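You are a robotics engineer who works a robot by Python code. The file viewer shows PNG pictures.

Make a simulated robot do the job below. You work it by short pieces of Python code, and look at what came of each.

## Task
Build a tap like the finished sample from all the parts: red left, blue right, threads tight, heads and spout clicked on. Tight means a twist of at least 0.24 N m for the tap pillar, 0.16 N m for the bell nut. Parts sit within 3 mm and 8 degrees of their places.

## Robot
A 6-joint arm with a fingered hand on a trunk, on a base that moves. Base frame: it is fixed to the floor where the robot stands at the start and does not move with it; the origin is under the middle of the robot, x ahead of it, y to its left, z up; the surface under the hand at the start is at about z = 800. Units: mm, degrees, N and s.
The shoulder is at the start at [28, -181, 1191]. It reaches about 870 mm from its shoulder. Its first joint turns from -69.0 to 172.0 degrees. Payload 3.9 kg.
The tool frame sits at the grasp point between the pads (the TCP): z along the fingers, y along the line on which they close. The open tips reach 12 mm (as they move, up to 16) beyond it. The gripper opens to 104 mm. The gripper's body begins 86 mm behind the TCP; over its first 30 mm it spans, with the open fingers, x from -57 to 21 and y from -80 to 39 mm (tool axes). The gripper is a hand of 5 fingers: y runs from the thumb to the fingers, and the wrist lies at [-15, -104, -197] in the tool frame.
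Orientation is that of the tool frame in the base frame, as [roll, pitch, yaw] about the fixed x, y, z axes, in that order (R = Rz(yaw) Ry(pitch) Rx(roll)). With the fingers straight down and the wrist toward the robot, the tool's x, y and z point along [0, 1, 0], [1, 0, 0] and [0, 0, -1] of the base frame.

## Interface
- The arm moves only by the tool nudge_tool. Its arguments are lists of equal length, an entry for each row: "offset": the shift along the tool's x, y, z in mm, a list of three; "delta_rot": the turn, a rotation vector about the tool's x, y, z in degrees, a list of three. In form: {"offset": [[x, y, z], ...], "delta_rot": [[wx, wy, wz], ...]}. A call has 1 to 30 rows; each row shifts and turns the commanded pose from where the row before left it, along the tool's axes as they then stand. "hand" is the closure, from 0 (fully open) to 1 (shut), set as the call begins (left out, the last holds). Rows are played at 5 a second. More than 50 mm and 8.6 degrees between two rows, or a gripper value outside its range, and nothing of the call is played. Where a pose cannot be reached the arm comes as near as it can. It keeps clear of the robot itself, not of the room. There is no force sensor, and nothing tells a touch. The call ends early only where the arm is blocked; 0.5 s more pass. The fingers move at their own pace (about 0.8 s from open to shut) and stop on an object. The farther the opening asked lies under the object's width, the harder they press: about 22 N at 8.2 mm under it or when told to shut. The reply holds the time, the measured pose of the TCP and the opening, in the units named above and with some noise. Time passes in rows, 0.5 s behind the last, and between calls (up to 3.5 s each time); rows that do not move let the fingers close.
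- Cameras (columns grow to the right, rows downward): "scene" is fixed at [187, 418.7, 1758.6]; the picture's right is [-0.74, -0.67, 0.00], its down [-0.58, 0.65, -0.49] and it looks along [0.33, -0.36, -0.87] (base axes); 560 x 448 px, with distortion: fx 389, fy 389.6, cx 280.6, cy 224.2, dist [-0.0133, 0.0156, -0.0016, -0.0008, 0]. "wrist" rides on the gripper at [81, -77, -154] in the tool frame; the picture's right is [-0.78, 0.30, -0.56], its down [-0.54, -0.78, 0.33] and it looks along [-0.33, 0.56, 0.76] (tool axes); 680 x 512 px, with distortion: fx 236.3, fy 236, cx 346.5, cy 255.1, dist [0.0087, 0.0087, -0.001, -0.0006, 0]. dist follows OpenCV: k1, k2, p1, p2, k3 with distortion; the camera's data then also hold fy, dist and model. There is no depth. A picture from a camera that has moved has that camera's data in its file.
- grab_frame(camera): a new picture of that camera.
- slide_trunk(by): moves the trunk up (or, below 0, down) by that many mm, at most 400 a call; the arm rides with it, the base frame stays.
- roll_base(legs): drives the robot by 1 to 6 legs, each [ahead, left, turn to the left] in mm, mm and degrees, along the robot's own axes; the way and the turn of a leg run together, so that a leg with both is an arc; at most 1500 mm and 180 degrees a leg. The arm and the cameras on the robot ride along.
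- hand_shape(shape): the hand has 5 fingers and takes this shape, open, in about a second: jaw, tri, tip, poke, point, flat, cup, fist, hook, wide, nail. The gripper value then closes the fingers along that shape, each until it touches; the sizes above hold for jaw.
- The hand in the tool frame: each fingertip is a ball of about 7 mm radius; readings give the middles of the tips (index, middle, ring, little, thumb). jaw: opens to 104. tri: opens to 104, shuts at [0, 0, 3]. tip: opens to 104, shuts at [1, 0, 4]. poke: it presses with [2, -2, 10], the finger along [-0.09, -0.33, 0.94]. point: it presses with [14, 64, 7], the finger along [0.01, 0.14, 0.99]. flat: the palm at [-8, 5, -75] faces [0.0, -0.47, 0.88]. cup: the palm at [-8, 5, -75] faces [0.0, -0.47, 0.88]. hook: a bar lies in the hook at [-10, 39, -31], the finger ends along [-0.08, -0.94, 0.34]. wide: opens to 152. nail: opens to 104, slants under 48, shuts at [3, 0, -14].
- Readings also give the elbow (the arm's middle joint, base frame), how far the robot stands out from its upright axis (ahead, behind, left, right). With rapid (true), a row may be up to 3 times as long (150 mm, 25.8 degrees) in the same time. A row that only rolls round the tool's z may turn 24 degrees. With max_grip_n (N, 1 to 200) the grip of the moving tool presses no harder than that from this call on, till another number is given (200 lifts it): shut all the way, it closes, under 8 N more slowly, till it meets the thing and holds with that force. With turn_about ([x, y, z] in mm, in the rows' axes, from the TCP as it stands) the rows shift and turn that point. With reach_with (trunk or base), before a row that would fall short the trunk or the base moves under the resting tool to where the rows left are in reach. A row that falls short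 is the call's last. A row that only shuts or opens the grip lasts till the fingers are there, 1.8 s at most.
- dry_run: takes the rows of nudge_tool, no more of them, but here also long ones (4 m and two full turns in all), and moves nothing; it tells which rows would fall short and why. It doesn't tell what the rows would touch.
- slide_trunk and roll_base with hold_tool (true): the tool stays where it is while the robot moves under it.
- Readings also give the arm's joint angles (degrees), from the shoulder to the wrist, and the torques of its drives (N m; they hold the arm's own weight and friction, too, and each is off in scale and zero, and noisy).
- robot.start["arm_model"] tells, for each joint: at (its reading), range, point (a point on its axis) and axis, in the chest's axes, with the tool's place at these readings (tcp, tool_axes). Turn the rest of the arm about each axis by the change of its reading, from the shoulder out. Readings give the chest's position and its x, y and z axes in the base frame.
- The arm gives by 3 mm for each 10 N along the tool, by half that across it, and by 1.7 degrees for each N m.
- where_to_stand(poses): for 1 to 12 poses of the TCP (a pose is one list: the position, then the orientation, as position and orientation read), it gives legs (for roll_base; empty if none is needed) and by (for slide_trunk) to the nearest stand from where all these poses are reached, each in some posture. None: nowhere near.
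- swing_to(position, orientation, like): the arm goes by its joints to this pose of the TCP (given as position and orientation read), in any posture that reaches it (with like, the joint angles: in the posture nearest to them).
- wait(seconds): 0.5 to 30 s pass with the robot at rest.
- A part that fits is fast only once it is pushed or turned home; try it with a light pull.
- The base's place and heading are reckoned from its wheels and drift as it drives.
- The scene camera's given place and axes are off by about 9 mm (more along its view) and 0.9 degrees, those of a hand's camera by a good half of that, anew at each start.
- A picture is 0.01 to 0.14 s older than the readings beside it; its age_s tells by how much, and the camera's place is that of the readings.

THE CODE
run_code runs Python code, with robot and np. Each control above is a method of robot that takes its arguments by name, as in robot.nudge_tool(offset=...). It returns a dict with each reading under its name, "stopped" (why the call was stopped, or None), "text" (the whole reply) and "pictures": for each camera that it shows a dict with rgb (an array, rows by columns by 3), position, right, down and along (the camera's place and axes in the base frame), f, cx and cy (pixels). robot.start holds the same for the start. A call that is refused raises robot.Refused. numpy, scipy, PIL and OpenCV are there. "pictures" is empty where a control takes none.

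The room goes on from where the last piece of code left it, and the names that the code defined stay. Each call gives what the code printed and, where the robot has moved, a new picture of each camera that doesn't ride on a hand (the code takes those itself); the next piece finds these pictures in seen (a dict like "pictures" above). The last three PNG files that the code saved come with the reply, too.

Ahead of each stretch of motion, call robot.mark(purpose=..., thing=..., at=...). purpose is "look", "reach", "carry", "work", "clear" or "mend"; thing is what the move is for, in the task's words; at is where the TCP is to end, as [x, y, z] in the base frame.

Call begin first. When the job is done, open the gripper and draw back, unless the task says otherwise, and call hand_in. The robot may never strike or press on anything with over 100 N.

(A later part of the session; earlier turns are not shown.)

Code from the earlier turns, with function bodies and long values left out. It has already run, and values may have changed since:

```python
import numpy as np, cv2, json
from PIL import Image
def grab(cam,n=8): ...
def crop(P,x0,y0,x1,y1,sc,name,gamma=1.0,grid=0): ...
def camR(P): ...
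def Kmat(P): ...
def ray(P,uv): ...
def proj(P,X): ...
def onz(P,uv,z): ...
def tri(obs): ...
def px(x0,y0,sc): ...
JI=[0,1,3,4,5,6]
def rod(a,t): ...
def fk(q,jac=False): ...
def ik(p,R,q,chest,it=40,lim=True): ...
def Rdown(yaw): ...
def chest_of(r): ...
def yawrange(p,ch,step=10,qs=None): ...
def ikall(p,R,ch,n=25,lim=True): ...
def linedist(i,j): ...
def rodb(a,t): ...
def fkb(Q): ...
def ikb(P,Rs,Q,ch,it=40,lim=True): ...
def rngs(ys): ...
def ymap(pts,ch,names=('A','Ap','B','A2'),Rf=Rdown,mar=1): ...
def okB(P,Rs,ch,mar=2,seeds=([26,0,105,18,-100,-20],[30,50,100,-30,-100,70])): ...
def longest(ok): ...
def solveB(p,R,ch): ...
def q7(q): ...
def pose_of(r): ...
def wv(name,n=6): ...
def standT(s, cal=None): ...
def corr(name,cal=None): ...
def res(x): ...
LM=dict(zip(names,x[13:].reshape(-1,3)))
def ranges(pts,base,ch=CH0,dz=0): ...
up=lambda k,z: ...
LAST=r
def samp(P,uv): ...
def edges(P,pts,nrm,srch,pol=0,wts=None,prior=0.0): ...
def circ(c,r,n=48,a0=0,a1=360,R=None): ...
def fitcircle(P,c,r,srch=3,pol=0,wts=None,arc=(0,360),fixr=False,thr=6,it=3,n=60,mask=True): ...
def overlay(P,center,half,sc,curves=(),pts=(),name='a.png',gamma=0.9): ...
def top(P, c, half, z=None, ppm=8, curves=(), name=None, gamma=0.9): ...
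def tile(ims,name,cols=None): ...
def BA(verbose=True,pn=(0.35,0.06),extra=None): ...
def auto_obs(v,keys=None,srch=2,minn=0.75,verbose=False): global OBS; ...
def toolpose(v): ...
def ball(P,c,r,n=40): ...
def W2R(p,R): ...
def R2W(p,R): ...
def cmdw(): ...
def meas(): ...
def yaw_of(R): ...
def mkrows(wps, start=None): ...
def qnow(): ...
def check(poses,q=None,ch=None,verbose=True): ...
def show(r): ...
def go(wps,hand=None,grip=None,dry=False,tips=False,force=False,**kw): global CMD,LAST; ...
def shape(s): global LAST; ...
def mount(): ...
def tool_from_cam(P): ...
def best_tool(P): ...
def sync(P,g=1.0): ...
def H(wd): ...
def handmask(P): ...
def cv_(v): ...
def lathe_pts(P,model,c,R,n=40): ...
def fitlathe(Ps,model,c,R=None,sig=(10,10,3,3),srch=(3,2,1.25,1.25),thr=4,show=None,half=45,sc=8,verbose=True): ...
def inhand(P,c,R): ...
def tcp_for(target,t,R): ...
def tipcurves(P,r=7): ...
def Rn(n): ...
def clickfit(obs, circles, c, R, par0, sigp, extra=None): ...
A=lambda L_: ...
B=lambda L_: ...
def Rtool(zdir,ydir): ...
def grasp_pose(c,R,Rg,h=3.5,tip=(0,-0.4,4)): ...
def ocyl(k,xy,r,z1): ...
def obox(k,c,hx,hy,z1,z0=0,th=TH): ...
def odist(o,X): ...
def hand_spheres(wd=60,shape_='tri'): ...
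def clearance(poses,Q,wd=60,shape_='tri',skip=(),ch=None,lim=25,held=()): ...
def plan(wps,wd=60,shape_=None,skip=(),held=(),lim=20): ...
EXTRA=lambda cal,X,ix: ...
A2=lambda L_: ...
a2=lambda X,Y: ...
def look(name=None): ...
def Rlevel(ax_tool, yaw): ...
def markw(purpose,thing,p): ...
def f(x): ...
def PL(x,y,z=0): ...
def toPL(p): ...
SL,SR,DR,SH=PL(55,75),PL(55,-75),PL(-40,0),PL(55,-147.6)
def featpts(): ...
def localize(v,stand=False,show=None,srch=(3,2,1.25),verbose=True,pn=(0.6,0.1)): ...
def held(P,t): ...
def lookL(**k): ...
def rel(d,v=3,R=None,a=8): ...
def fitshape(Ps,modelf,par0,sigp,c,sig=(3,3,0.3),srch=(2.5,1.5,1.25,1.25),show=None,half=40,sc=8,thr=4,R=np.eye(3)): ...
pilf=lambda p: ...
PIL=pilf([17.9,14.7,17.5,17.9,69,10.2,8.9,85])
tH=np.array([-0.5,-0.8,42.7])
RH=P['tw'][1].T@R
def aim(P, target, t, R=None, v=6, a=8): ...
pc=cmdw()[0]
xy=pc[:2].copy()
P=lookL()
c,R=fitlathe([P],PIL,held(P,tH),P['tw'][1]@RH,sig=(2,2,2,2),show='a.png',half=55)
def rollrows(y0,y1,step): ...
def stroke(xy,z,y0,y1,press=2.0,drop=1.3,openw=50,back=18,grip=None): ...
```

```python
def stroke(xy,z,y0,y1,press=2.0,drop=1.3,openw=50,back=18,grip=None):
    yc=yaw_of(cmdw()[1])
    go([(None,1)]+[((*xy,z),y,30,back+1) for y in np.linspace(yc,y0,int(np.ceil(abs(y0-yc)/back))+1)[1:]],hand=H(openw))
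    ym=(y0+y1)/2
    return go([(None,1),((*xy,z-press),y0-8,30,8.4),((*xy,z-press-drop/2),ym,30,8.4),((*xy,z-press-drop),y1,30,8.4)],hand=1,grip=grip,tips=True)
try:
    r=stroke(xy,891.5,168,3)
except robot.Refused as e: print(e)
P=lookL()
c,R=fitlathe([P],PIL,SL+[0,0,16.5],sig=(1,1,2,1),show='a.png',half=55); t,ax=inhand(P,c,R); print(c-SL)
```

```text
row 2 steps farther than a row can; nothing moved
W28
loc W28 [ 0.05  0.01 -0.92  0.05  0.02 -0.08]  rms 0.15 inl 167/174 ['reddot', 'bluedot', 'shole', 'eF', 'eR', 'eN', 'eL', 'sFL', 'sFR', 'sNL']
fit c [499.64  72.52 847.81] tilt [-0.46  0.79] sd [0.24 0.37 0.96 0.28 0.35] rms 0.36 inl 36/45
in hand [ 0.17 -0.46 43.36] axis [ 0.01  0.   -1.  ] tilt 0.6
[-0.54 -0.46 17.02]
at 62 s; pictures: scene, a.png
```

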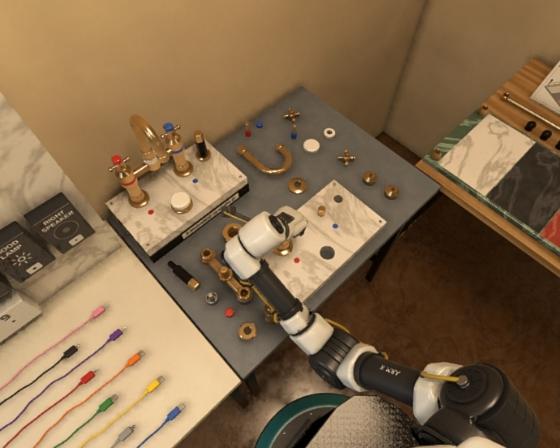

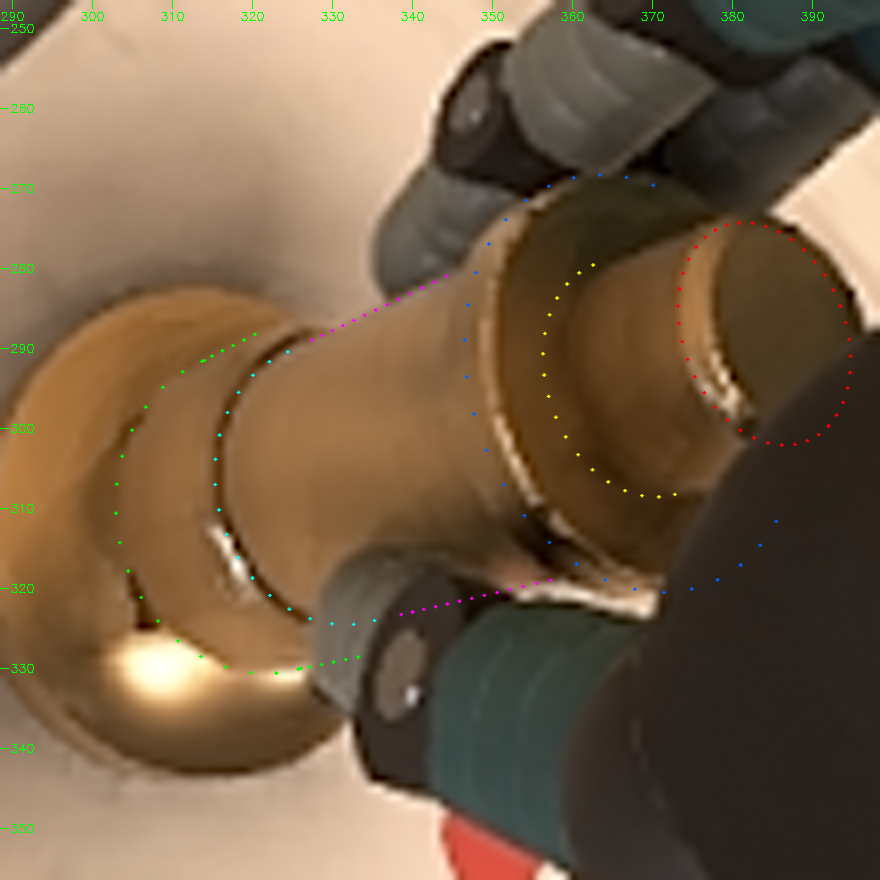

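```python
_mk=mkrows
def mkrows(wps,start=None):
    off,rot,poses=_mk(wps,start); cl=lambda L_:[[0.0 if abs(v)<1e-5 else float(v) for v in a] for a in L_]; return cl(off),cl(rot),poses
def stroke(xy,z,y0,y1,press=2.0,drop=1.3,openw=50,back=18,grip=None):
    yc=yaw_of(cmdw()[1])+8
    go([(None,1),((*xy,z),yc,30,8.4)]+[((*xy,z),y,30,back+1) for y in np.linspace(yc,y0,int(np.ceil(abs(y0-yc)/back))+1)[1:]],hand=H(openw))
    ym=(y0+y1)/2
    return go([(None,1),((*xy,z-press),y0-8,30,8.4),((*xy,z-press-drop/2),ym,30,8.4),((*xy,z-press-drop),y1,30,8.4)],hand=1,grip=grip,tips=True)
r=stroke(xy,891.0,168,3)
P=lookL(); print(held(P,tH)-SL)
c,R=fitlathe([P],PIL,SL+[0,0,16.],sig=(1,1,2,1),show='a.png',half=55); t,ax=inhand(P,c,R); print(c-SL)
```

```text
t 65.8 pos [499.25  73.06 891.9 ] yaw 168.0 dev [0.08 0.15 0.9 ] rdev [-0.02 -0.1   0.05] w 50.3 stop None
   q [39.8, 29.2, 0.0, 88.2, 67.6, -110.6, -60.3] tau [15.37, 6.5, 0.3, 4.89, 0.01, 0.45, 0.02]
t 71.5 pos [500.34  72.26 888.3 ] yaw 2.9 dev [ 1.18 -0.65  0.6 ] rdev [-0.19 -0.21 -0.05] w 20.0 stop None
   q [37.3, -3.9, 0.0, 85.7, -44.2, -111.0, 69.9] tau [14.77, -1.24, 0.28, 4.83, -0.78, -0.18, -0.07]
   tips [[9.4, 15.7, 4.4], [-8.5, 17.0, 4.3], [-24.9, -3.7, -66.7], [-37.1, -6.3, -70.9], [1.4, -19.4, 2.8]]
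W29
loc W29 [-0.11  0.12 -0.35 -0.03 -0.01 -0.04]  rms 0.14 inl 140/147 ['shole', 'eF', 'eR', 'eN', 'eL', 'sFL', 'sFR', 'sNL']
[-0.42  0.65 14.99]
fit c [499.86  72.6  847.2 ] tilt [-0.29  0.56] sd [0.3  0.39 1.1  0.31 0.4 ] rms 0.29 inl 30/39
in hand [-0.45  0.24 41.28] axis [ 0.01 -0.   -1.  ] tilt 0.8
[-0.32 -0.38 16.41]
at 71 s; pictures: scene, a.png
```

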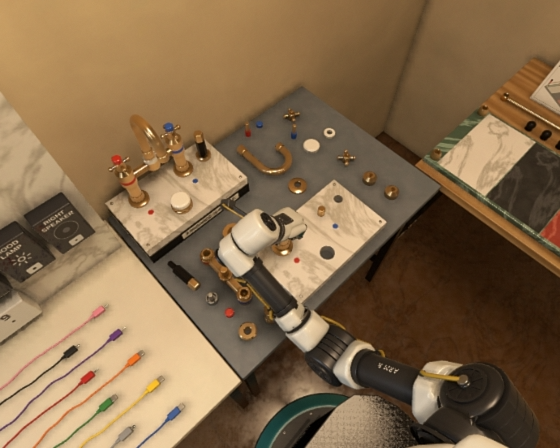

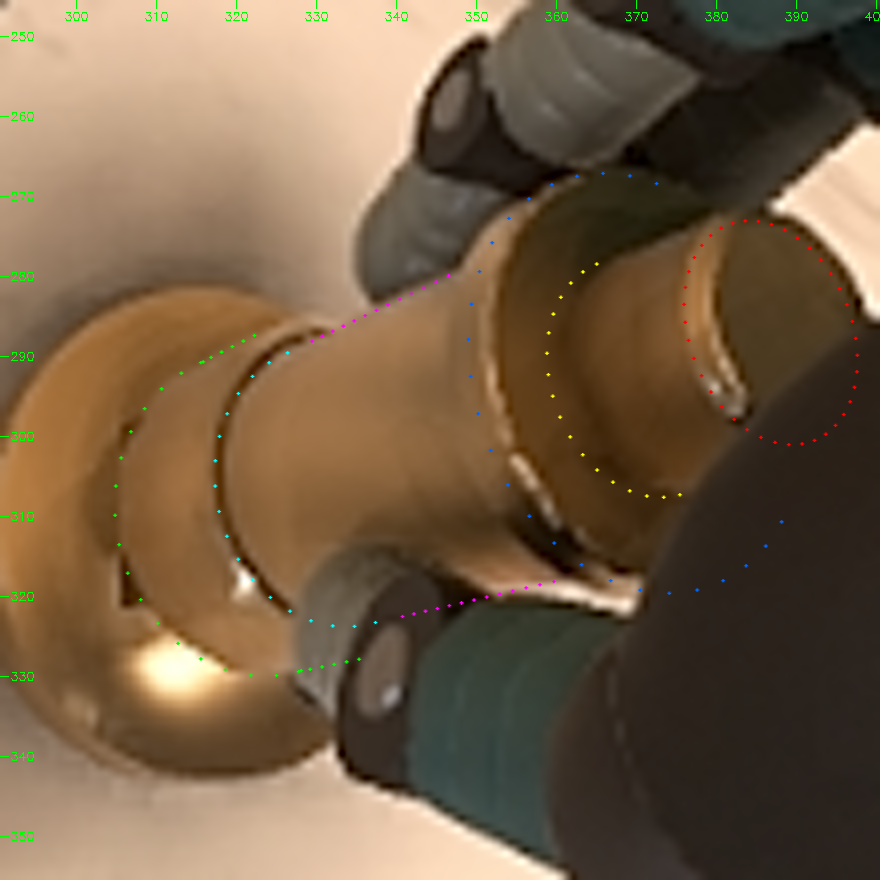

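```python
def back(xy,z,y0,openw=50,step=18):
    yc=yaw_of(cmdw()[1])+8
    return go([(None,1),((*xy,z),yc,30,8.4)]+[((*xy,z),y,30,step+1) for y in np.linspace(yc,y0,int(np.ceil(abs(y0-yc)/step))+1)[1:]],hand=H(openw))
def turn(xy,z,y1,press=2.0,drop=1.3,grip=None):
    y0=yaw_of(cmdw()[1]); ym=(y0+y1)/2
    return go([(None,1),((*xy,z-press),y0-8,30,8.4),((*xy,z-press-drop/2),ym,30,8.4),((*xy,z-press-drop),y1,30,8.4)],hand=1,grip=grip,tips=True)
def escore(Ps,model,c,R):
    tot=0;n=0
    for P in Ps:
        for X,T,O,col in lathe_pts(P,model,c,R):
            Xw=c+X@R.T; uv=proj(P,Xw); tg=proj(P,Xw+0.1*T@R.T)-uv; nr=np.c_[tg[:,1],-tg[:,0]];nr/=np.linalg.norm(nr,axis=1)[:,None]
            g=np.linalg.norm(samp(P,uv+.6*nr)-samp(P,uv-.6*nr),axis=1)
            if P.get('mask') is not None: g=g[P['mask'][np.clip(uv[:,1].astype(int),0,511),np.clip(uv[:,0].astype(int),0,679)]==0]
            tot+=np.minimum(g,30).sum(); n+=len(g)
    return tot/max(n,1)
def zscan(Ps,model,c,zs,R=np.eye(3)):
    s=np.array([escore(Ps,model,np.array(c)+[0,0,z],R) for z in zs]); k=s.argmax(); print('zscan best',zs[k],'score',s.round(0)); return zs[k]
back(xy,889,168)
P=lookL(); z=zscan([P],PIL,SL,np.arange(11,22,0.5))
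c,R=fitlathe([P],PIL,SL+[0,0,z],sig=(.3,.3,2,1),srch=(1.5,1.25),show='a.png',half=55); print(c-SL)
for v in ('W25','W26','W27','W29'): zscan([cv_(v)],PIL,SL,np.arange(11,22,0.5))
```

```text
t 75.2 pos [499.85  72.66 887.8 ] yaw 168.1 dev [ 0.68 -0.25 -1.2 ] rdev [-0.06  0.22  0.15] w 49.7 stop None
   q [40.0, 28.8, 0.0, 87.5, 67.0, -110.9, -60.9] tau [15.88, 6.33, 0.25, 4.91, 0.02, 0.42, 0.01]
W30
loc W30 [ 0.48 -0.55  0.06 -0.01  0.07  0.08]  rms 0.11 inl 112/116 ['reddot', 'drain', 'eF', 'eN', 'eL', 'sNL']
zscan best 19.5 score [18. 17. 17. 17. 17. 17. 17. 17. 18. 19. 19. 20. 20. 22. 22. 23. 24. 25. 24. 24. 21. 18.]
fit c [500.13  72.87 849.77] tilt [-0.28  0.57] sd [0.21 0.16 0.64 0.17 0.24] rms 0.23 inl 57/64
[-0.06 -0.11 18.98]
zscan best 21.5 score [17. 17. 18. 17. 17. 17. 17. 17. 16. 17. 17. 18. 17. 17. 17. 18. 18. 19. 21. 22. 23. 25.]
zscan best 20.5 score [16. 17. 16. 15. 16. 17. 17. 17. 17. 16. 17. 17. 19. 19. 20. 20. 21. 25. 27. 27. 26. 26.]
zscan best 19.5 score [13. 13. 14. 14. 14. 14. 14. 15. 16. 17. 18. 18. 19. 20. 22. 23. 24. 25. 24. 22. 20. 18.]
zscan best 19.0 score [14. 14. 15. 16. 15. 15. 15. 16. 16. 18. 18. 19. 20. 23. 24. 25. 26. 25. 23. 19. 16. 14.]
at 75 s; pictures: scene, a.png
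```

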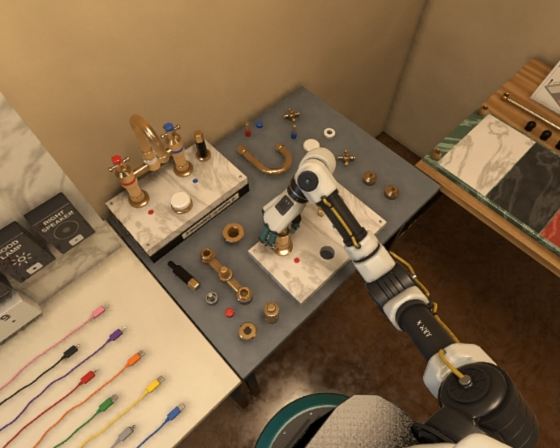

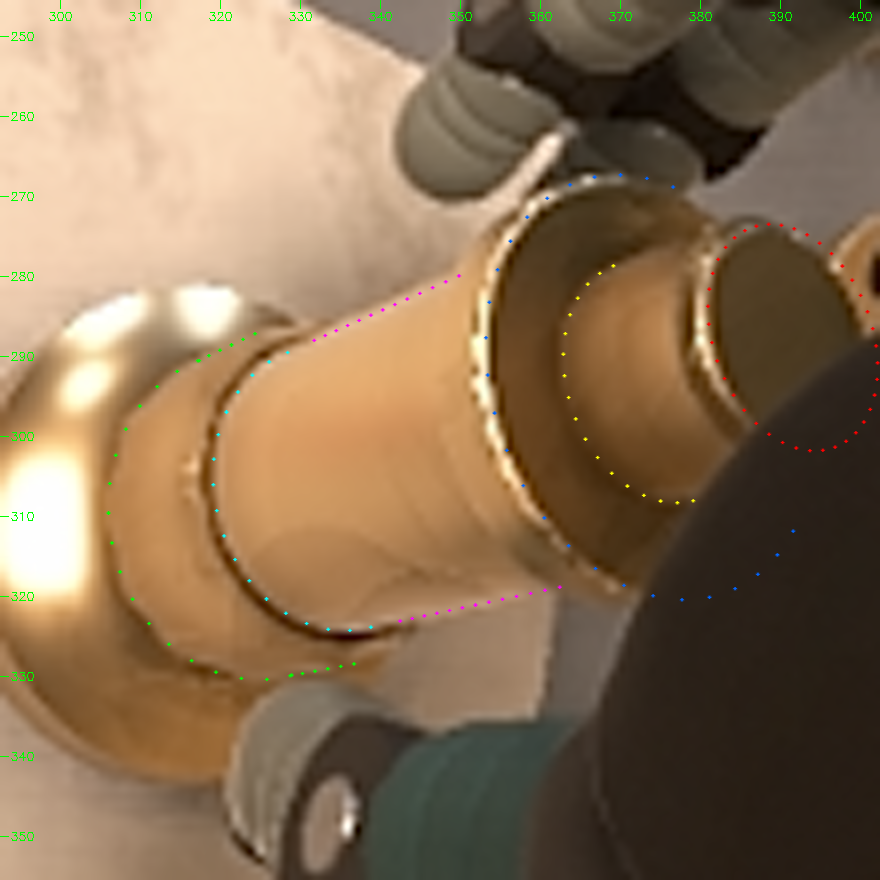

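```python
sy=LM['smp_red']-LM['smp_blue'];sy[2]=0;print(np.linalg.norm(sy));sy/=np.linalg.norm(sy);sx=np.cross(sy,[0,0,1.]);SO=(LM['smp_red']+LM['smp_blue'])/2;print(SO,np.degrees(np.arctan2(sx[1],sx[0])))
def SP(x,y,z=0): return SO+x*sx+y*sy+np.array([0,0,z])
def side(P,c,hw,z0,z1,ppm=6,name=None,gamma=0.85):
    # picture warped onto the upright plane through axis c that faces the camera
    d=np.array(c)[:2]-P['position'][:2]; d/=np.linalg.norm(d); u=np.array([d[1],-d[0],0])
    a=(np.arange(int(2*hw*ppm))+.5)/ppm-hw; z=z1-(np.arange(int((z1-z0)*ppm))+.5)/ppm
    X=np.array(c)+a[None,:,None]*u+z[:,None,None]*np.array([0,0,1.]); uv=proj(P,X.reshape(-1,3)).reshape(len(z),len(a),2).astype(np.float32)
    im=cv2.remap(P['rgb'].astype(np.float32),uv[...,0],uv[...,1],cv2.INTER_CUBIC); im=np.ascontiguousarray(((np.clip(im,0,255)/255)**gamma*255).astype(np.uint8))
    for v in range(int(np.ceil(z0/10))*10,int(z1)+1,10):
        Y=int((z1-v)*ppm); cv2.line(im,(0,Y),(10,Y),(0,255,0),1); cv2.line(im,(im.shape[1]-10,Y),(im.shape[1],Y),(0,255,0),1); cv2.putText(im,str(v),(12,Y+4),0,0.4,(0,255,0),1)
    for v in range(-int(hw//10)*10,int(hw)+1,10):
        X_=int((v+hw)*ppm); cv2.line(im,(X_,0),(X_,10),(0,255,0),1);cv2.line(im,(X_,im.shape[0]-10),(X_,im.shape[0]),(0,255,0),1)
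    if name: Image.fromarray(im).save(name)
    return im
tile([side(cv_('W12'),SP(55,-75),40,-15,215,5.5),side(cv_('W3'),SP(55,-75),40,-15,215,5.5),side(cv_('W2'),SP(55,75),40,-15,215,5.5)],'a.png')
zscan([cv_(v) for v in ('W12','W3','W1','W16')],PIL[:3]+PIL[6:],SP(55,-75),np.arange(8,22,0.5))
```

```text
149.8015688372324
[812.65 177.67 871.27] -3.8899027663146075
zscan best 13.0 score [15. 16. 17. 18. 18. 19. 19. 20. 21. 22. 23. 22. 23. 22. 22. 21. 20. 19. 18. 17. 16. 16. 15. 15. 15. 14. 14. 14.]
at 75 s; pictures: a.png
```

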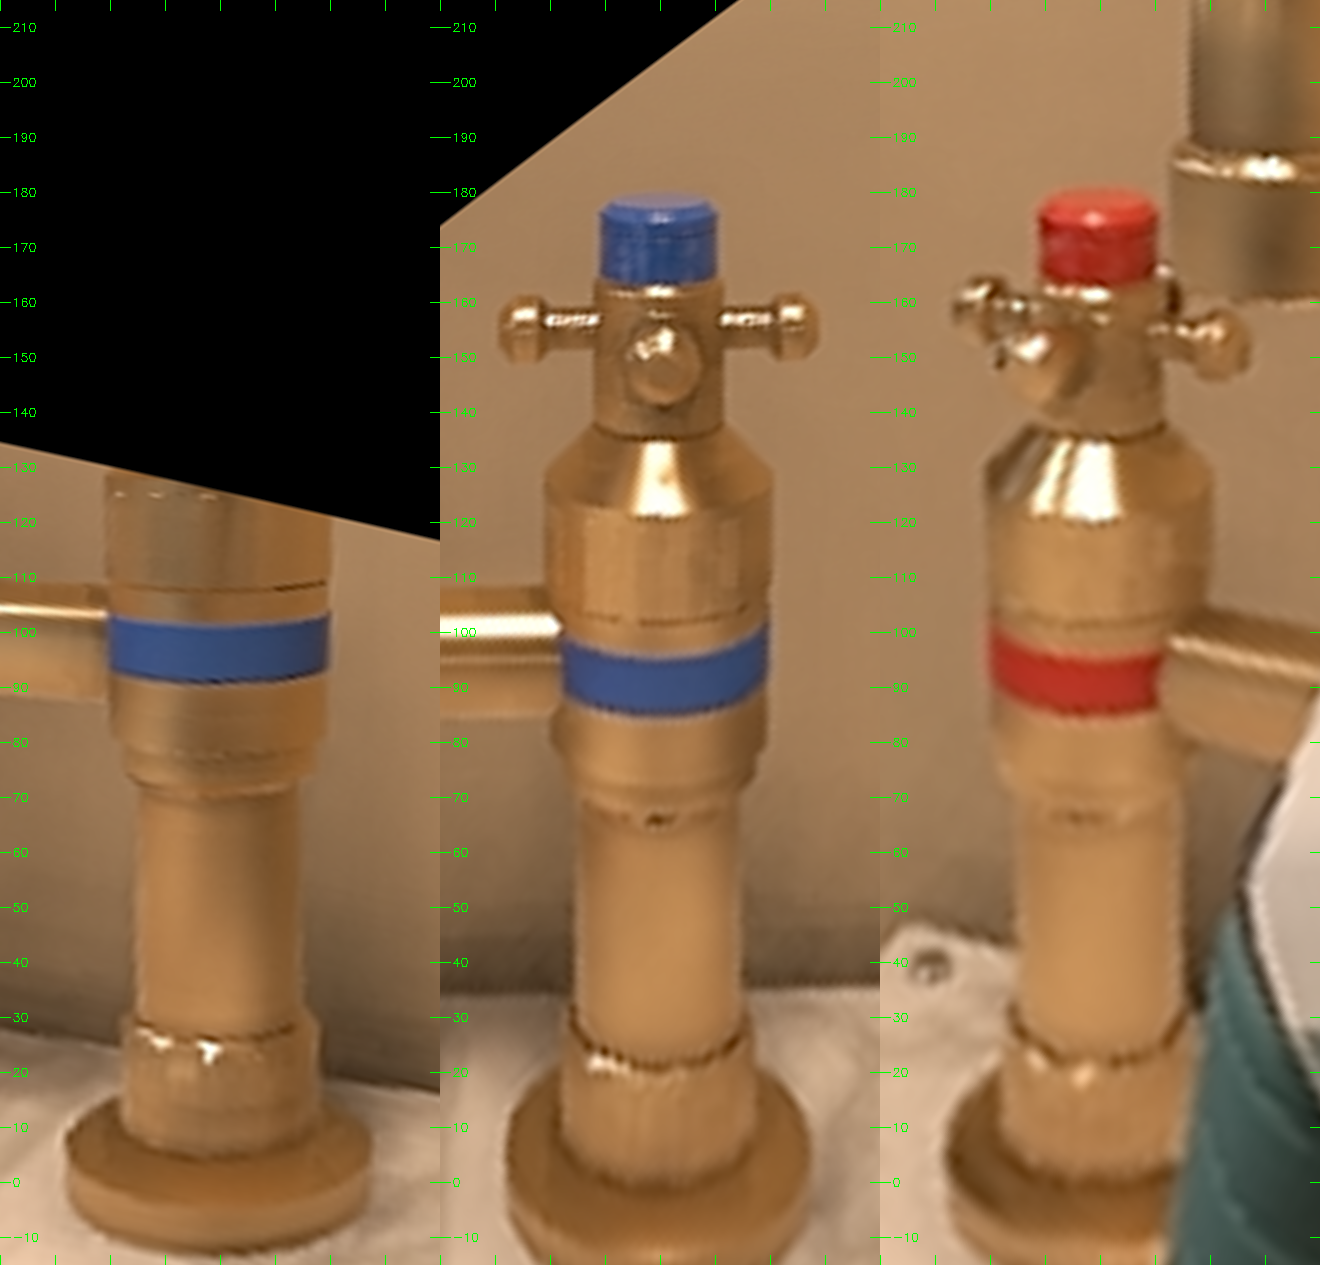

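```python
turn(xy,889,3,press=2.5,drop=0.8)
back(xy,888.5,168)
P=lookL(); z=zscan([P],PIL,SL,np.arange(11,22,0.5))
def zfit(P,model,c,z):
    c1,R=fitlathe([P],model,np.array(c)+[0,0,z],sig=(.01,.01,2,.01),srch=(1.5,1.25),verbose=False); return round(c1[2]-c[2],2)
print(zfit(cv_('W30'),PIL,SL,19.3),zfit(P,PIL,SL,z))
tile([overlay(Pp,SL+[0,0,60],55,6,[SL+[0,0,19]+X for X,_,_,_ in lathe_pts(Pp,PIL,SL,np.eye(3))],name=None) for Pp in (cv_('W30'),P)],'a.png')
```

```text
t 81.1 pos [499.24  71.76 887.7 ] yaw 2.8 dev [ 0.08 -1.15  2.  ] rdev [-0.3  -0.02 -0.15] w 20.3 stop None
   q [37.3, -3.9, 0.0, 85.1, -44.3, -110.9, 70.1] tau [15.62, -1.06, 0.32, 4.76, -0.42, 0.21, 0.01]
   tips [[9.2, 16.8, 3.9], [-10.4, 15.4, 2.9], [-24.7, -3.7, -66.1], [-36.9, -5.4, -70.1], [-0.5, -18.6, 2.0]]
t 84.8 pos [499.45  72.76 888.1 ] yaw 168.1 dev [ 0.28 -0.15 -0.4 ] rdev [-0.22 -0.06  0.15] w 50.0 stop None
   q [39.7, 29.1, 0.0, 87.8, 67.2, -110.6, -60.8] tau [15.87, 6.39, 0.37, 4.91, 0.01, 0.36, 0.02]
W31
loc W31 [ 1.34 -0.14 -0.58 -0.03  0.1  -0.02]  rms 0.14 inl 122/128 ['reddot', 'drain', 'eF', 'eN', 'eL', 'sNL']
zscan best 17.5 score [17. 17. 17. 16. 17. 18. 18. 19. 20. 21. 21. 21. 23. 25. 24. 25. 24. 24. 21. 18. 17. 16.]
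19.78 17.57
at 85 s; pictures: scene, a.png
```

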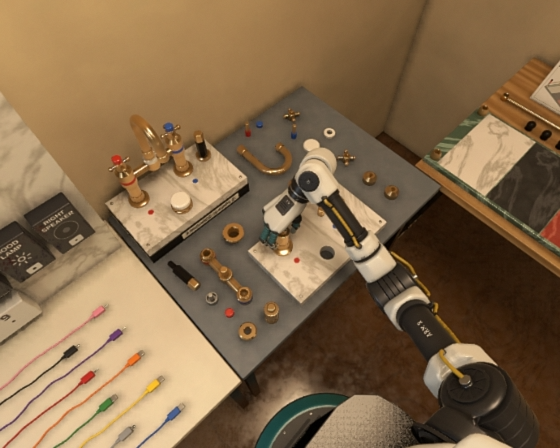

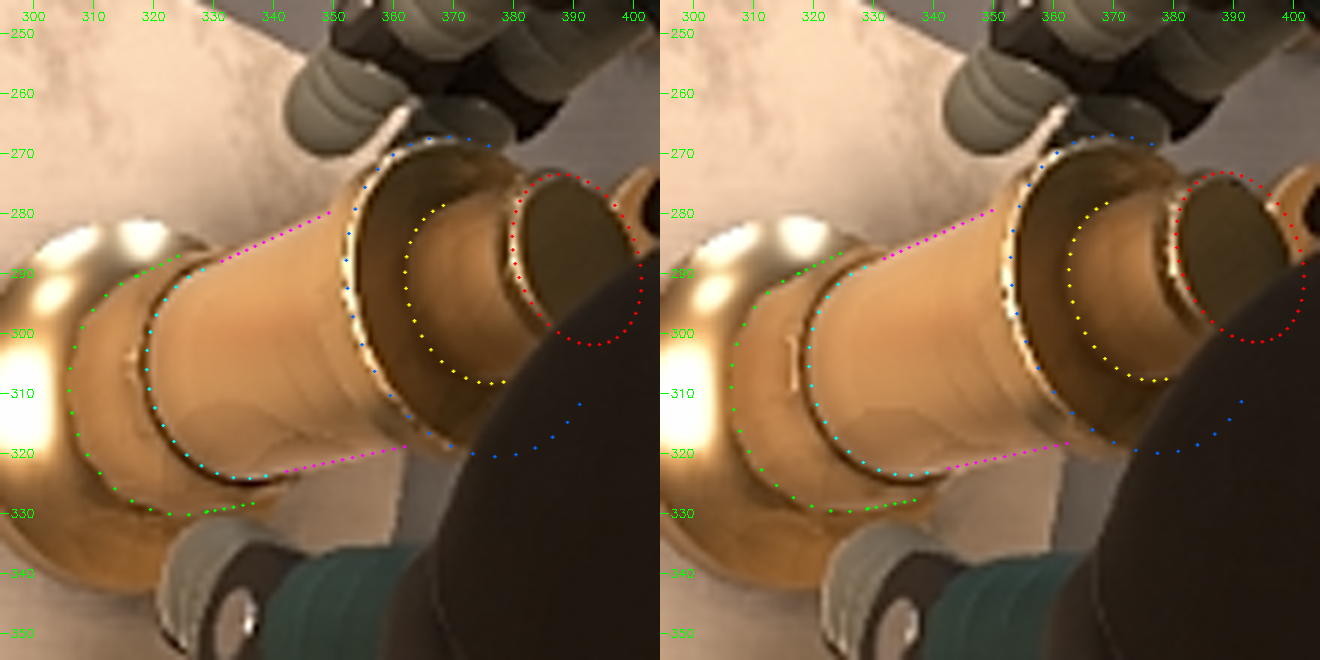

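```python
def sideraw(P,c,hw,z0,z1,ppm=5):
    d=np.array(c)[:2]-P['position'][:2]; d/=np.linalg.norm(d); u=np.array([d[1],-d[0],0])
    a=(np.arange(int(2*hw*ppm))+.5)/ppm-hw; z=z1-(np.arange(int((z1-z0)*ppm))+.5)/ppm
    X=np.array(c)+a[None,:,None]*u+z[:,None,None]*np.array([0,0,1.]); uv=proj(P,X.reshape(-1,3)).reshape(len(z),len(a),2).astype(np.float32)
    return cv2.remap(P['rgb'].astype(np.float32).mean(2),uv[...,0],uv[...,1],cv2.INTER_CUBIC)
def dzmatch(Pa,Pb,c,z0,z1,hw=9,m=6):
    A=sideraw(Pa,c,hw,z0,z1);B=sideraw(Pb,c,hw+1.6,z0-m,z1+m); hp=lambda I:I-cv2.GaussianBlur(I,(0,0),12)
    s=cv2.matchTemplate(hp(B),hp(A),cv2.TM_CCOEFF_NORMED); i,j=np.unravel_index(s.argmax(),s.shape); return round(m-i/5,2),round(j/5-1.6,2),round(float(s.max()),2)
Pa,Pb=cv_('W30'),cv_('W31')
print(dzmatch(Pa,Pb,SL,0,30),dzmatch(Pa,Pb,SL,55,100))
print(dzmatch(cv_('W26'),Pa,SL,0,30),dzmatch(cv_('W26'),Pa,SL,55,100))
print(dzmatch(cv_('W27'),cv_('W29'),SL,0,30),dzmatch(cv_('W27'),cv_('W29'),SL,55,100))
tile([side(cv_(v),SL,25,-25,125,6) for v in ('W26','W30','W31','W29')],'a.png')
```

```text
(np.float64(-0.6), np.float64(0.2), 0.82) (np.float64(-1.0), np.float64(0.6), 0.87)
(np.float64(-1.0), np.float64(0.2), 0.83) (np.float64(-1.2), np.float64(0.0), 0.85)
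(np.float64(-0.2), np.float64(1.2), 0.68) (np.float64(-0.4), np.float64(-0.2), 0.75)
at 85 s; pictures: a.png
```

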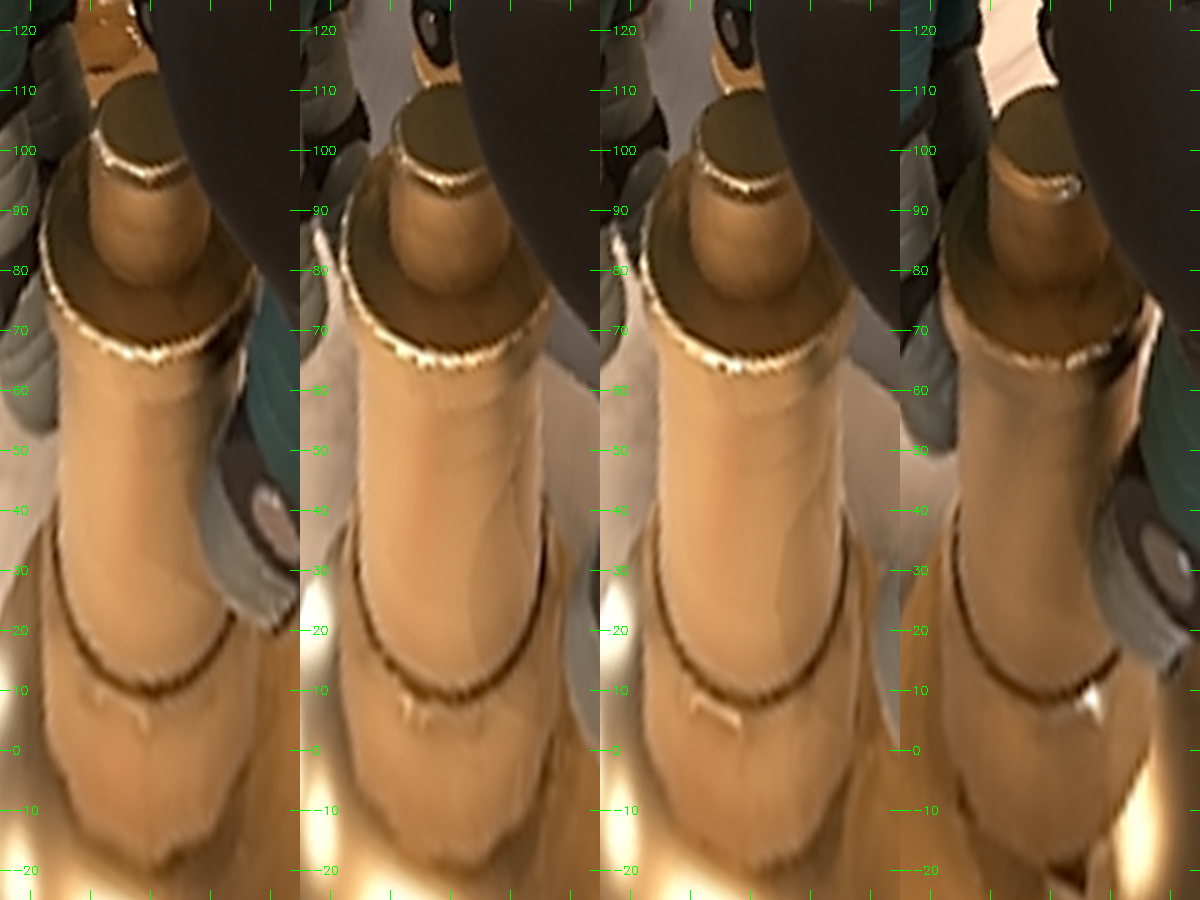

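```python
import time; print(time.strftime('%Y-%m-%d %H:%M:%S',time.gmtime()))
def turn(xy,z,y1,press=2.0,step=13,grip=None):
    y0=yaw_of(cmdw()[1])-8
    return go([(None,1),((*xy,z-press),y0,30,8.4)]+[((*xy,z-press),y,30,step+1) for y in np.linspace(y0,y1,int(np.ceil(abs(y1-y0)/step))+1)[1:]],hand=1,grip=grip,tips=True)
Pref=cv_('W31'); zc=888.5; href=18.3
for i in range(3):
    turn(xy,zc,3,press=2.6); zc-=0.8
    back(xy,zc,168,openw=46)
    P=lookL(verbose=False); print('   >>> dz',dzmatch(Pref,P,SL,0,30),dzmatch(Pref,P,SL,55,100))
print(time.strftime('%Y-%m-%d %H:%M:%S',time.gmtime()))
side(P,SL,25,-25,125,6,'a.png');
```

```text
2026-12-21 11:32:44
t 89.5 pos [501.34  71.95 887.1 ] yaw 2.5 dev [ 2.18 -0.95  1.2 ] rdev [-0.28 -0.41 -0.45] w 19.5 stop None
   q [37.3, -3.8, 0.0, 85.2, -44.1, -110.8, 70.6] tau [14.52, -1.29, 0.27, 4.25, -0.32, -0.02, -0.01]
   tips [[9.2, 16.1, 3.7], [-9.1, 17.4, 3.7], [-24.7, -4.3, -64.7], [-36.5, -6.1, -71.2], [0.5, -19.8, 1.7]]
t 93.2 pos [499.75  72.96 887.8 ] yaw 168.0 dev [0.58 0.05 0.1 ] rdev [-0.01  0.41  0.05] w 45.9 stop None
   q [40.0, 29.0, 0.0, 87.3, 67.3, -110.9, -60.7] tau [15.25, 6.68, 0.27, 4.96, 0.01, 0.44, 0.02]
W32
   >>> dz (np.float64(-1.2), np.float64(0.2), 0.76) (np.float64(-1.2), np.float64(0.2), 0.82)
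t 97.8 pos [501.44  72.35 885.8 ] yaw 2.6 dev [ 2.28 -0.55  0.7 ] rdev [-0.    0.   -0.35] w 19.5 stop None
   q [37.4, -3.6, 0.0, 85.1, -43.6, -111.1, 70.3] tau [12.93, 1.33, 0.28, 4.2, -1.19, -0.61, -0.13]
   tips [[8.7, 15.3, 3.8], [-9.6, 16.4, 4.4], [-24.8, -4.5, -64.5], [-37.0, -5.4, -70.0], [0.1, -19.8, 2.0]]
t 101.5 pos [499.45  73.16 886.3 ] yaw 167.7 dev [ 0.28  0.25 -0.6 ] rdev [-0.02 -0.1  -0.25] w 45.8 stop None
   q [39.5, 29.1, 0.0, 88.0, 67.2, -110.2, -60.6] tau [15.4, 6.67, 0.26, 4.88, 0.01, 0.48, 0.02]
W33
   >>> dz (np.float64(-1.6), np.float64(0.2), 0.84) (np.float64(-1.8), np.float64(-0.2), 0.94)
t 105.9 pos [501.04  71.75 885.3 ] yaw 2.8 dev [ 1.88 -1.15  1.  ] rdev [-0.28 -0.31 -0.15] w 19.0 stop None
   q [37.1, -3.8, 0.0, 85.4, -44.0, -110.6, 70.4] tau [13.89, -0.72, 0.33, 4.22, -0.81, -0.33, -0.09]
   tips [[9.2, 15.7, 4.3], [-10.1, 17.2, 4.3], [-24.9, -4.2, -64.1], [-36.7, -6.2, -70.0], [1.8, -20.5, 2.4]]
t 109.6 pos [500.85  72.66 887.5 ] yaw 167.6 dev [ 1.68 -0.25  1.4 ] rdev [-0.1   0.02 -0.35] w 46.4 stop None
   q [39.7, 28.9, 0.0, 87.7, 66.7, -110.4, -60.7] tau [15.27, 6.54, 0.26, 4.91, -0.01, 0.47, 0.01]
W34
   >>> dz (np.float64(-3.0), np.float64(-0.6), 0.79) (np.float64(-2.8), np.float64(-0.2), 0.84)
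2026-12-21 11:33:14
at 110 s; pictures: scene, a.png
```

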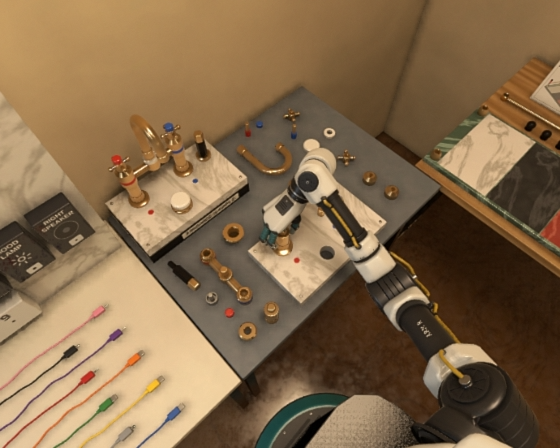

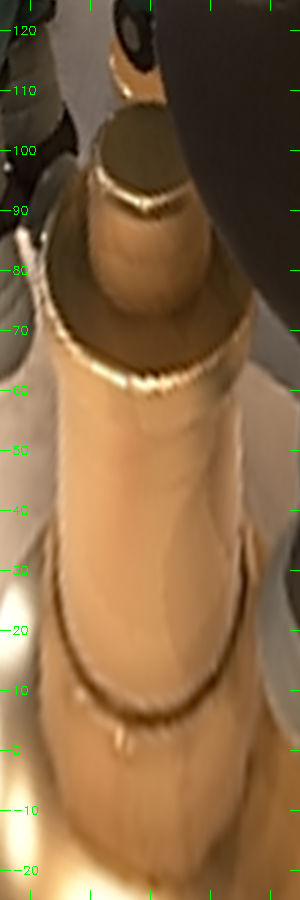

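```python
xy=xy+np.array([-0.5,0.3])
for i in range(2):
    turn(xy,zc,3,press=2.6); zc-=0.9
    back(xy,zc,168,openw=46)
    P=lookL(verbose=False); print('   >>> dz',dzmatch(Pref,P,SL,0,30,m=8),dzmatch(Pref,P,SL,55,100,m=8))
zscan([P],PIL,SL,np.arange(10,18,0.5))
side(P,SL,35,-45,125,6,'a.png');
```

```text
t 114.0 pos [500.85  72.66 884.4 ] yaw 2.6 dev [ 2.18 -0.55  0.9 ] rdev [-0.11  0.29 -0.35] w 20.1 stop None
   q [37.2, -3.8, 0.0, 84.9, -44.0, -111.0, 70.5] tau [15.78, -1.11, 0.31, 5.19, -1.13, -0.13, -0.05]
   tips [[9.4, 17.0, 3.7], [-9.1, 17.9, 4.4], [-24.5, -4.1, -65.6], [-37.6, -4.3, -70.9], [0.9, -19.9, 3.1]]
t 117.5 pos [498.55  73.46 886.9 ] yaw 167.5 dev [-0.11  0.25  1.7 ] rdev [ 0.12  0.08 -0.45] w 46.4 stop None
   q [39.2, 29.2, 0.0, 88.0, 67.4, -110.0, -60.5] tau [15.71, 6.45, 0.28, 5.08, 0.03, 0.37, 0.0]
W35
   >>> dz (np.float64(-3.2), np.float64(0.0), 0.79) (np.float64(-3.2), np.float64(-0.2), 0.88)
t 122.0 pos [499.75  72.76 883.6 ] yaw 2.3 dev [ 1.08 -0.45  1.  ] rdev [-0.11  0.2  -0.65] w 20.6 stop None
   q [37.3, -3.8, 0.0, 84.7, -44.0, -111.1, 70.8] tau [14.09, -0.6, 0.28, 4.82, -0.74, -0.51, -0.17]
   tips [[9.8, 16.8, 3.9], [-8.3, 16.2, 3.4], [-26.2, -5.1, -66.1], [-37.2, -4.6, -70.2], [1.5, -19.2, 3.4]]
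t 125.8 pos [498.75  73.06 884.6 ] yaw 167.6 dev [ 0.08 -0.15  0.3 ] rdev [ 0.12  0.08 -0.35] w 46.0 stop None
   q [39.3, 29.0, 0.0, 87.7, 67.1, -109.9, -60.7] tau [15.3, 6.62, 0.26, 4.9, 0.0, 0.47, 0.01]
W36
   >>> dz (np.float64(-4.0), np.float64(-0.2), 0.91) (np.float64(-4.0), np.float64(-0.6), 0.93)
zscan best 14.0 score [17. 19. 20. 21. 21. 21. 22. 24. 24. 24. 24. 23. 22. 19. 18. 17.]
at 126 s; pictures: scene, a.png
```

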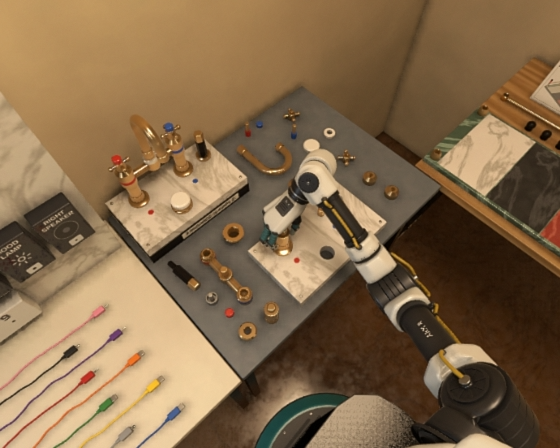

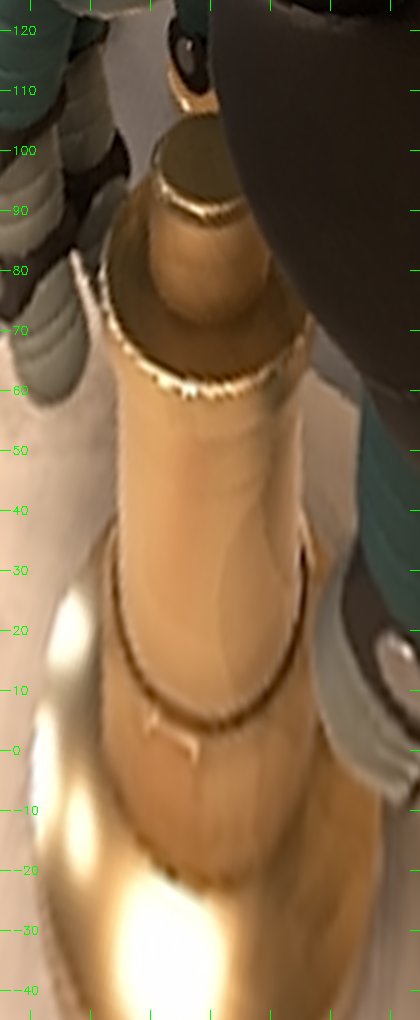

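```python
turn(xy,zc,3,press=2.6); zc-=0.8
Pa=look(); 
back(xy,zc,168,openw=46)
P=lookL(verbose=False); print('   >>> dz',dzmatch(Pref,P,SL,0,30,m=8),dzmatch(Pref,P,SL,55,100,m=8))
turn(xy,zc,3,press=2.4)
Pb=look(); tile([crop(Pa,280,240,410,350,5,None),crop(Pb,280,240,410,350,5,None)],'a.png')
```

```text
t 130.2 pos [500.54  72.46 883.1 ] yaw 2.5 dev [ 1.88 -0.75  1.4 ] rdev [-0.4   0.08 -0.45] w 19.0 stop None
   q [36.9, -3.9, 0.0, 85.0, -44.3, -110.7, 70.7] tau [14.17, -1.08, 0.28, 4.85, -1.18, -0.92, -0.17]
   tips [[9.1, 16.6, 3.7], [-8.2, 17.1, 4.0], [-25.2, -4.3, -66.5], [-36.9, -5.2, -71.1], [0.1, -19.6, 2.5]]
W37
t 133.8 pos [500.25  72.86 883.  ] yaw 167.4 dev [ 1.58 -0.35 -0.5 ] rdev [ 0.17 -0.14 -0.55] w 46.8 stop None
   q [39.0, 29.1, 0.0, 87.9, 67.2, -109.6, -60.7] tau [15.35, 6.82, 0.29, 5.02, -0.02, 0.31, 0.01]
W38
   >>> dz (np.float64(-5.0), np.float64(-0.2), 0.83) (np.float64(-4.8), np.float64(-0.2), 0.89)
t 138.0 pos [491.64  70.88 878.3 ] yaw 2.3 dev [-7.02 -2.33 -2.8 ] rdev [-1.17 -0.66 -0.66] w 12.1 stop None
   q [35.4, -4.1, 0.0, 86.3, -45.2, -109.9, 70.9] tau [22.73, -6.11, 0.28, 6.54, 0.75, 2.88, 0.4]
   tips [[9.7, 16.5, 4.5], [-8.9, 8.6, 1.1], [-25.5, -4.6, -66.1], [-37.3, -5.7, -70.7], [-12.8, -1.8, -3.5]]
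W39
at 138 s; pictures: scene, a.png
```

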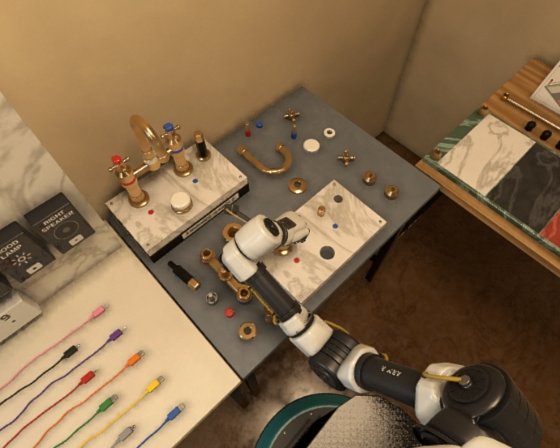

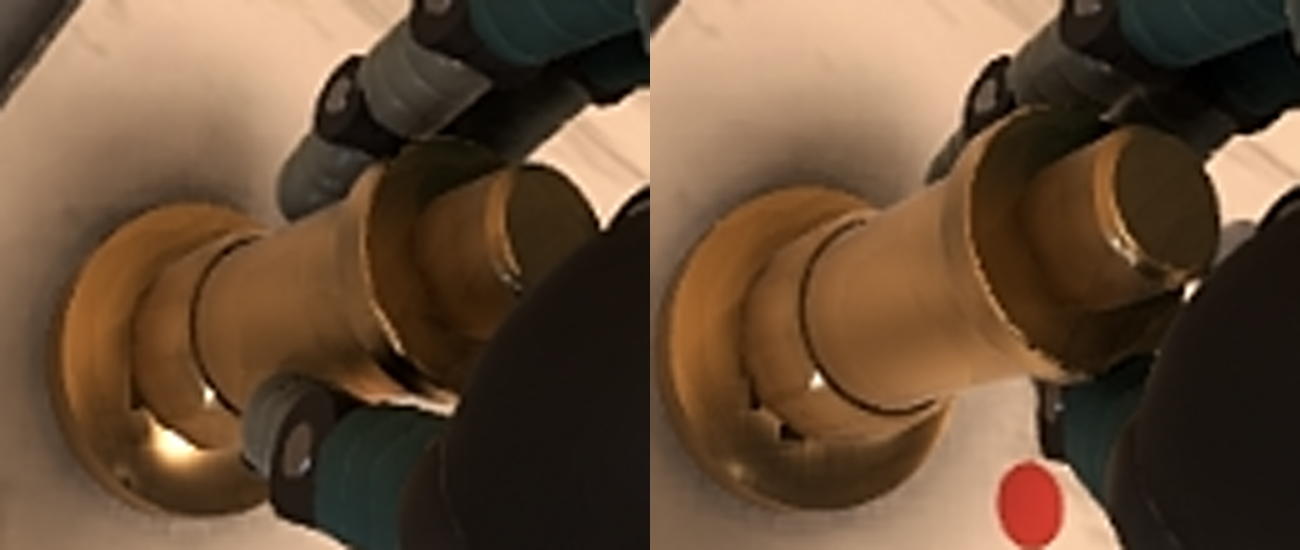

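```python
back(xy,zc,60,openw=50)
P=lookL(verbose=False); z=zscan([P],PIL,SL,np.arange(10,18,0.5)); Pt0=P
def wrench(r,r0,pt):
    # extra load the arm exerts at point pt (world): least squares on the change of joint torques
    q=np.array(r['joint angles'])[JI]; _,_,J,pts=fk(q,True); ch=chest_of(r); p,R=fk(q)
    ax=(J[3:]/200).T@ch[1].T; pts=np.array(pts)@ch[1].T+ch[0]; off=np.array(r['position'])-(ch[0]+ch[1]@p); pr=W2R(pt,np.eye(3))[0]-off
    A=np.c_[np.cross(ax,(pr-pts)/1000),ax]; d=np.array(r['joint torques'])[JI]-np.array(r0['joint torques'])[JI]
    sg=np.array([.5,.5,.25,.08,.08,.025]); pri=np.array([20,20,20,.12,.12,2])
    M=np.r_[A/sg[:,None],np.diag(1/pri)]; x=np.linalg.lstsq(M,np.r_[d/sg,np.zeros(6)],rcond=None)[0]; sd=np.sqrt(np.diag(np.linalg.inv(M.T@M)))
    print('   F',x[:3].round(1),'M',x[3:].round(2),'sd Mz %.2f'%sd[5],'dtau',d); return x
r00=LAST
r0=go([(None,1)],hand=1,tips=True)
r=go([((*xy,zc),52,30,4)],tips=True); wrench(r,r00,(*SL[:2],zc-4))
r=go([((*xy,zc),44,30,4)],tips=True); wrench(r,r00,(*SL[:2],zc-4))
P=lookL(verbose=False); tile([side(Pt0,SL,35,-45,125,6),side(P,SL,35,-45,125,6)],'a.png')
```

```text
t 140.6 pos [499.55  73.56 883.1 ] yaw 59.3 dev [ 0.89  0.35 -0.4 ] rdev [-0.04  0.14 -0.65] w 49.8 stop None
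   q [25.6, 5.5, 0.0, 108.3, -12.7, -97.1, 24.8] tau [12.77, 2.36, 0.31, 5.73, -0.87, 0.78, 0.0]
W40
zscan best 13.5 score [19. 19. 20. 21. 22. 22. 22. 23. 23. 23. 22. 19. 17. 17. 16. 16.]
t 142.5 pos [500.05  73.76 882.8 ] yaw 59.3 dev [ 1.39  0.55 -0.7 ] rdev [ 0.14  0.04 -0.65] w 22.8 stop None
   q [25.6, 5.5, 0.0, 108.3, -12.7, -97.0, 24.9] tau [12.58, 2.73, 0.33, 6.03, -0.91, 0.49, -0.05]
   tips [[8.7, 15.9, 3.0], [-9.0, 17.8, 3.6], [-25.5, -6.8, -59.8], [-36.3, -8.3, -66.2], [-0.2, -18.5, 1.1]]
t 143.5 pos [500.75  74.96 883.3 ] yaw 51.5 dev [ 2.09  1.75 -0.2 ] rdev [ 0.    0.   -0.45] w 21.3 stop None
   q [26.7, 2.7, 0.0, 106.0, -19.6, -97.8, 30.0] tau [12.38, 2.02, 0.37, 5.51, -1.58, -0.31, -0.09]
   tips [[8.7, 15.9, 3.0], [-8.7, 19.6, 4.8], [-24.6, -6.6, -65.0], [-35.8, -6.3, -69.6], [-3.0, -17.8, 2.1]]
   F [-5.2 -0.3  0.9] M [-0.08  0.08 -0.18] sd Mz 0.07 dtau [-0.39 -0.34 -0.22 -0.71 -1.09 -0.09]
t 144.4 pos [501.45  75.05 882.7 ] yaw 43.9 dev [ 2.79  1.85 -0.8 ] rdev [ 0.    0.   -0.05] w 20.9 stop None
   q [28.0, 0.7, 0.0, 103.2, -25.4, -98.7, 35.7] tau [12.15, 3.12, 0.3, 5.37, -2.05, -0.21, 0.0]
   tips [[9.1, 16.0, 3.3], [-8.7, 19.6, 4.8], [-24.7, -4.2, -64.8], [-36.7, -4.9, -70.8], [-3.6, -18.9, 2.3]]
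   F [-4.6 -2.6  0.5] M [-0.09  0.07 -0.34] sd Mz 0.07 dtau [-0.62  0.76 -0.36 -1.18 -0.99  0.  ]
W41
at 144 s; pictures: scene, a.png
```

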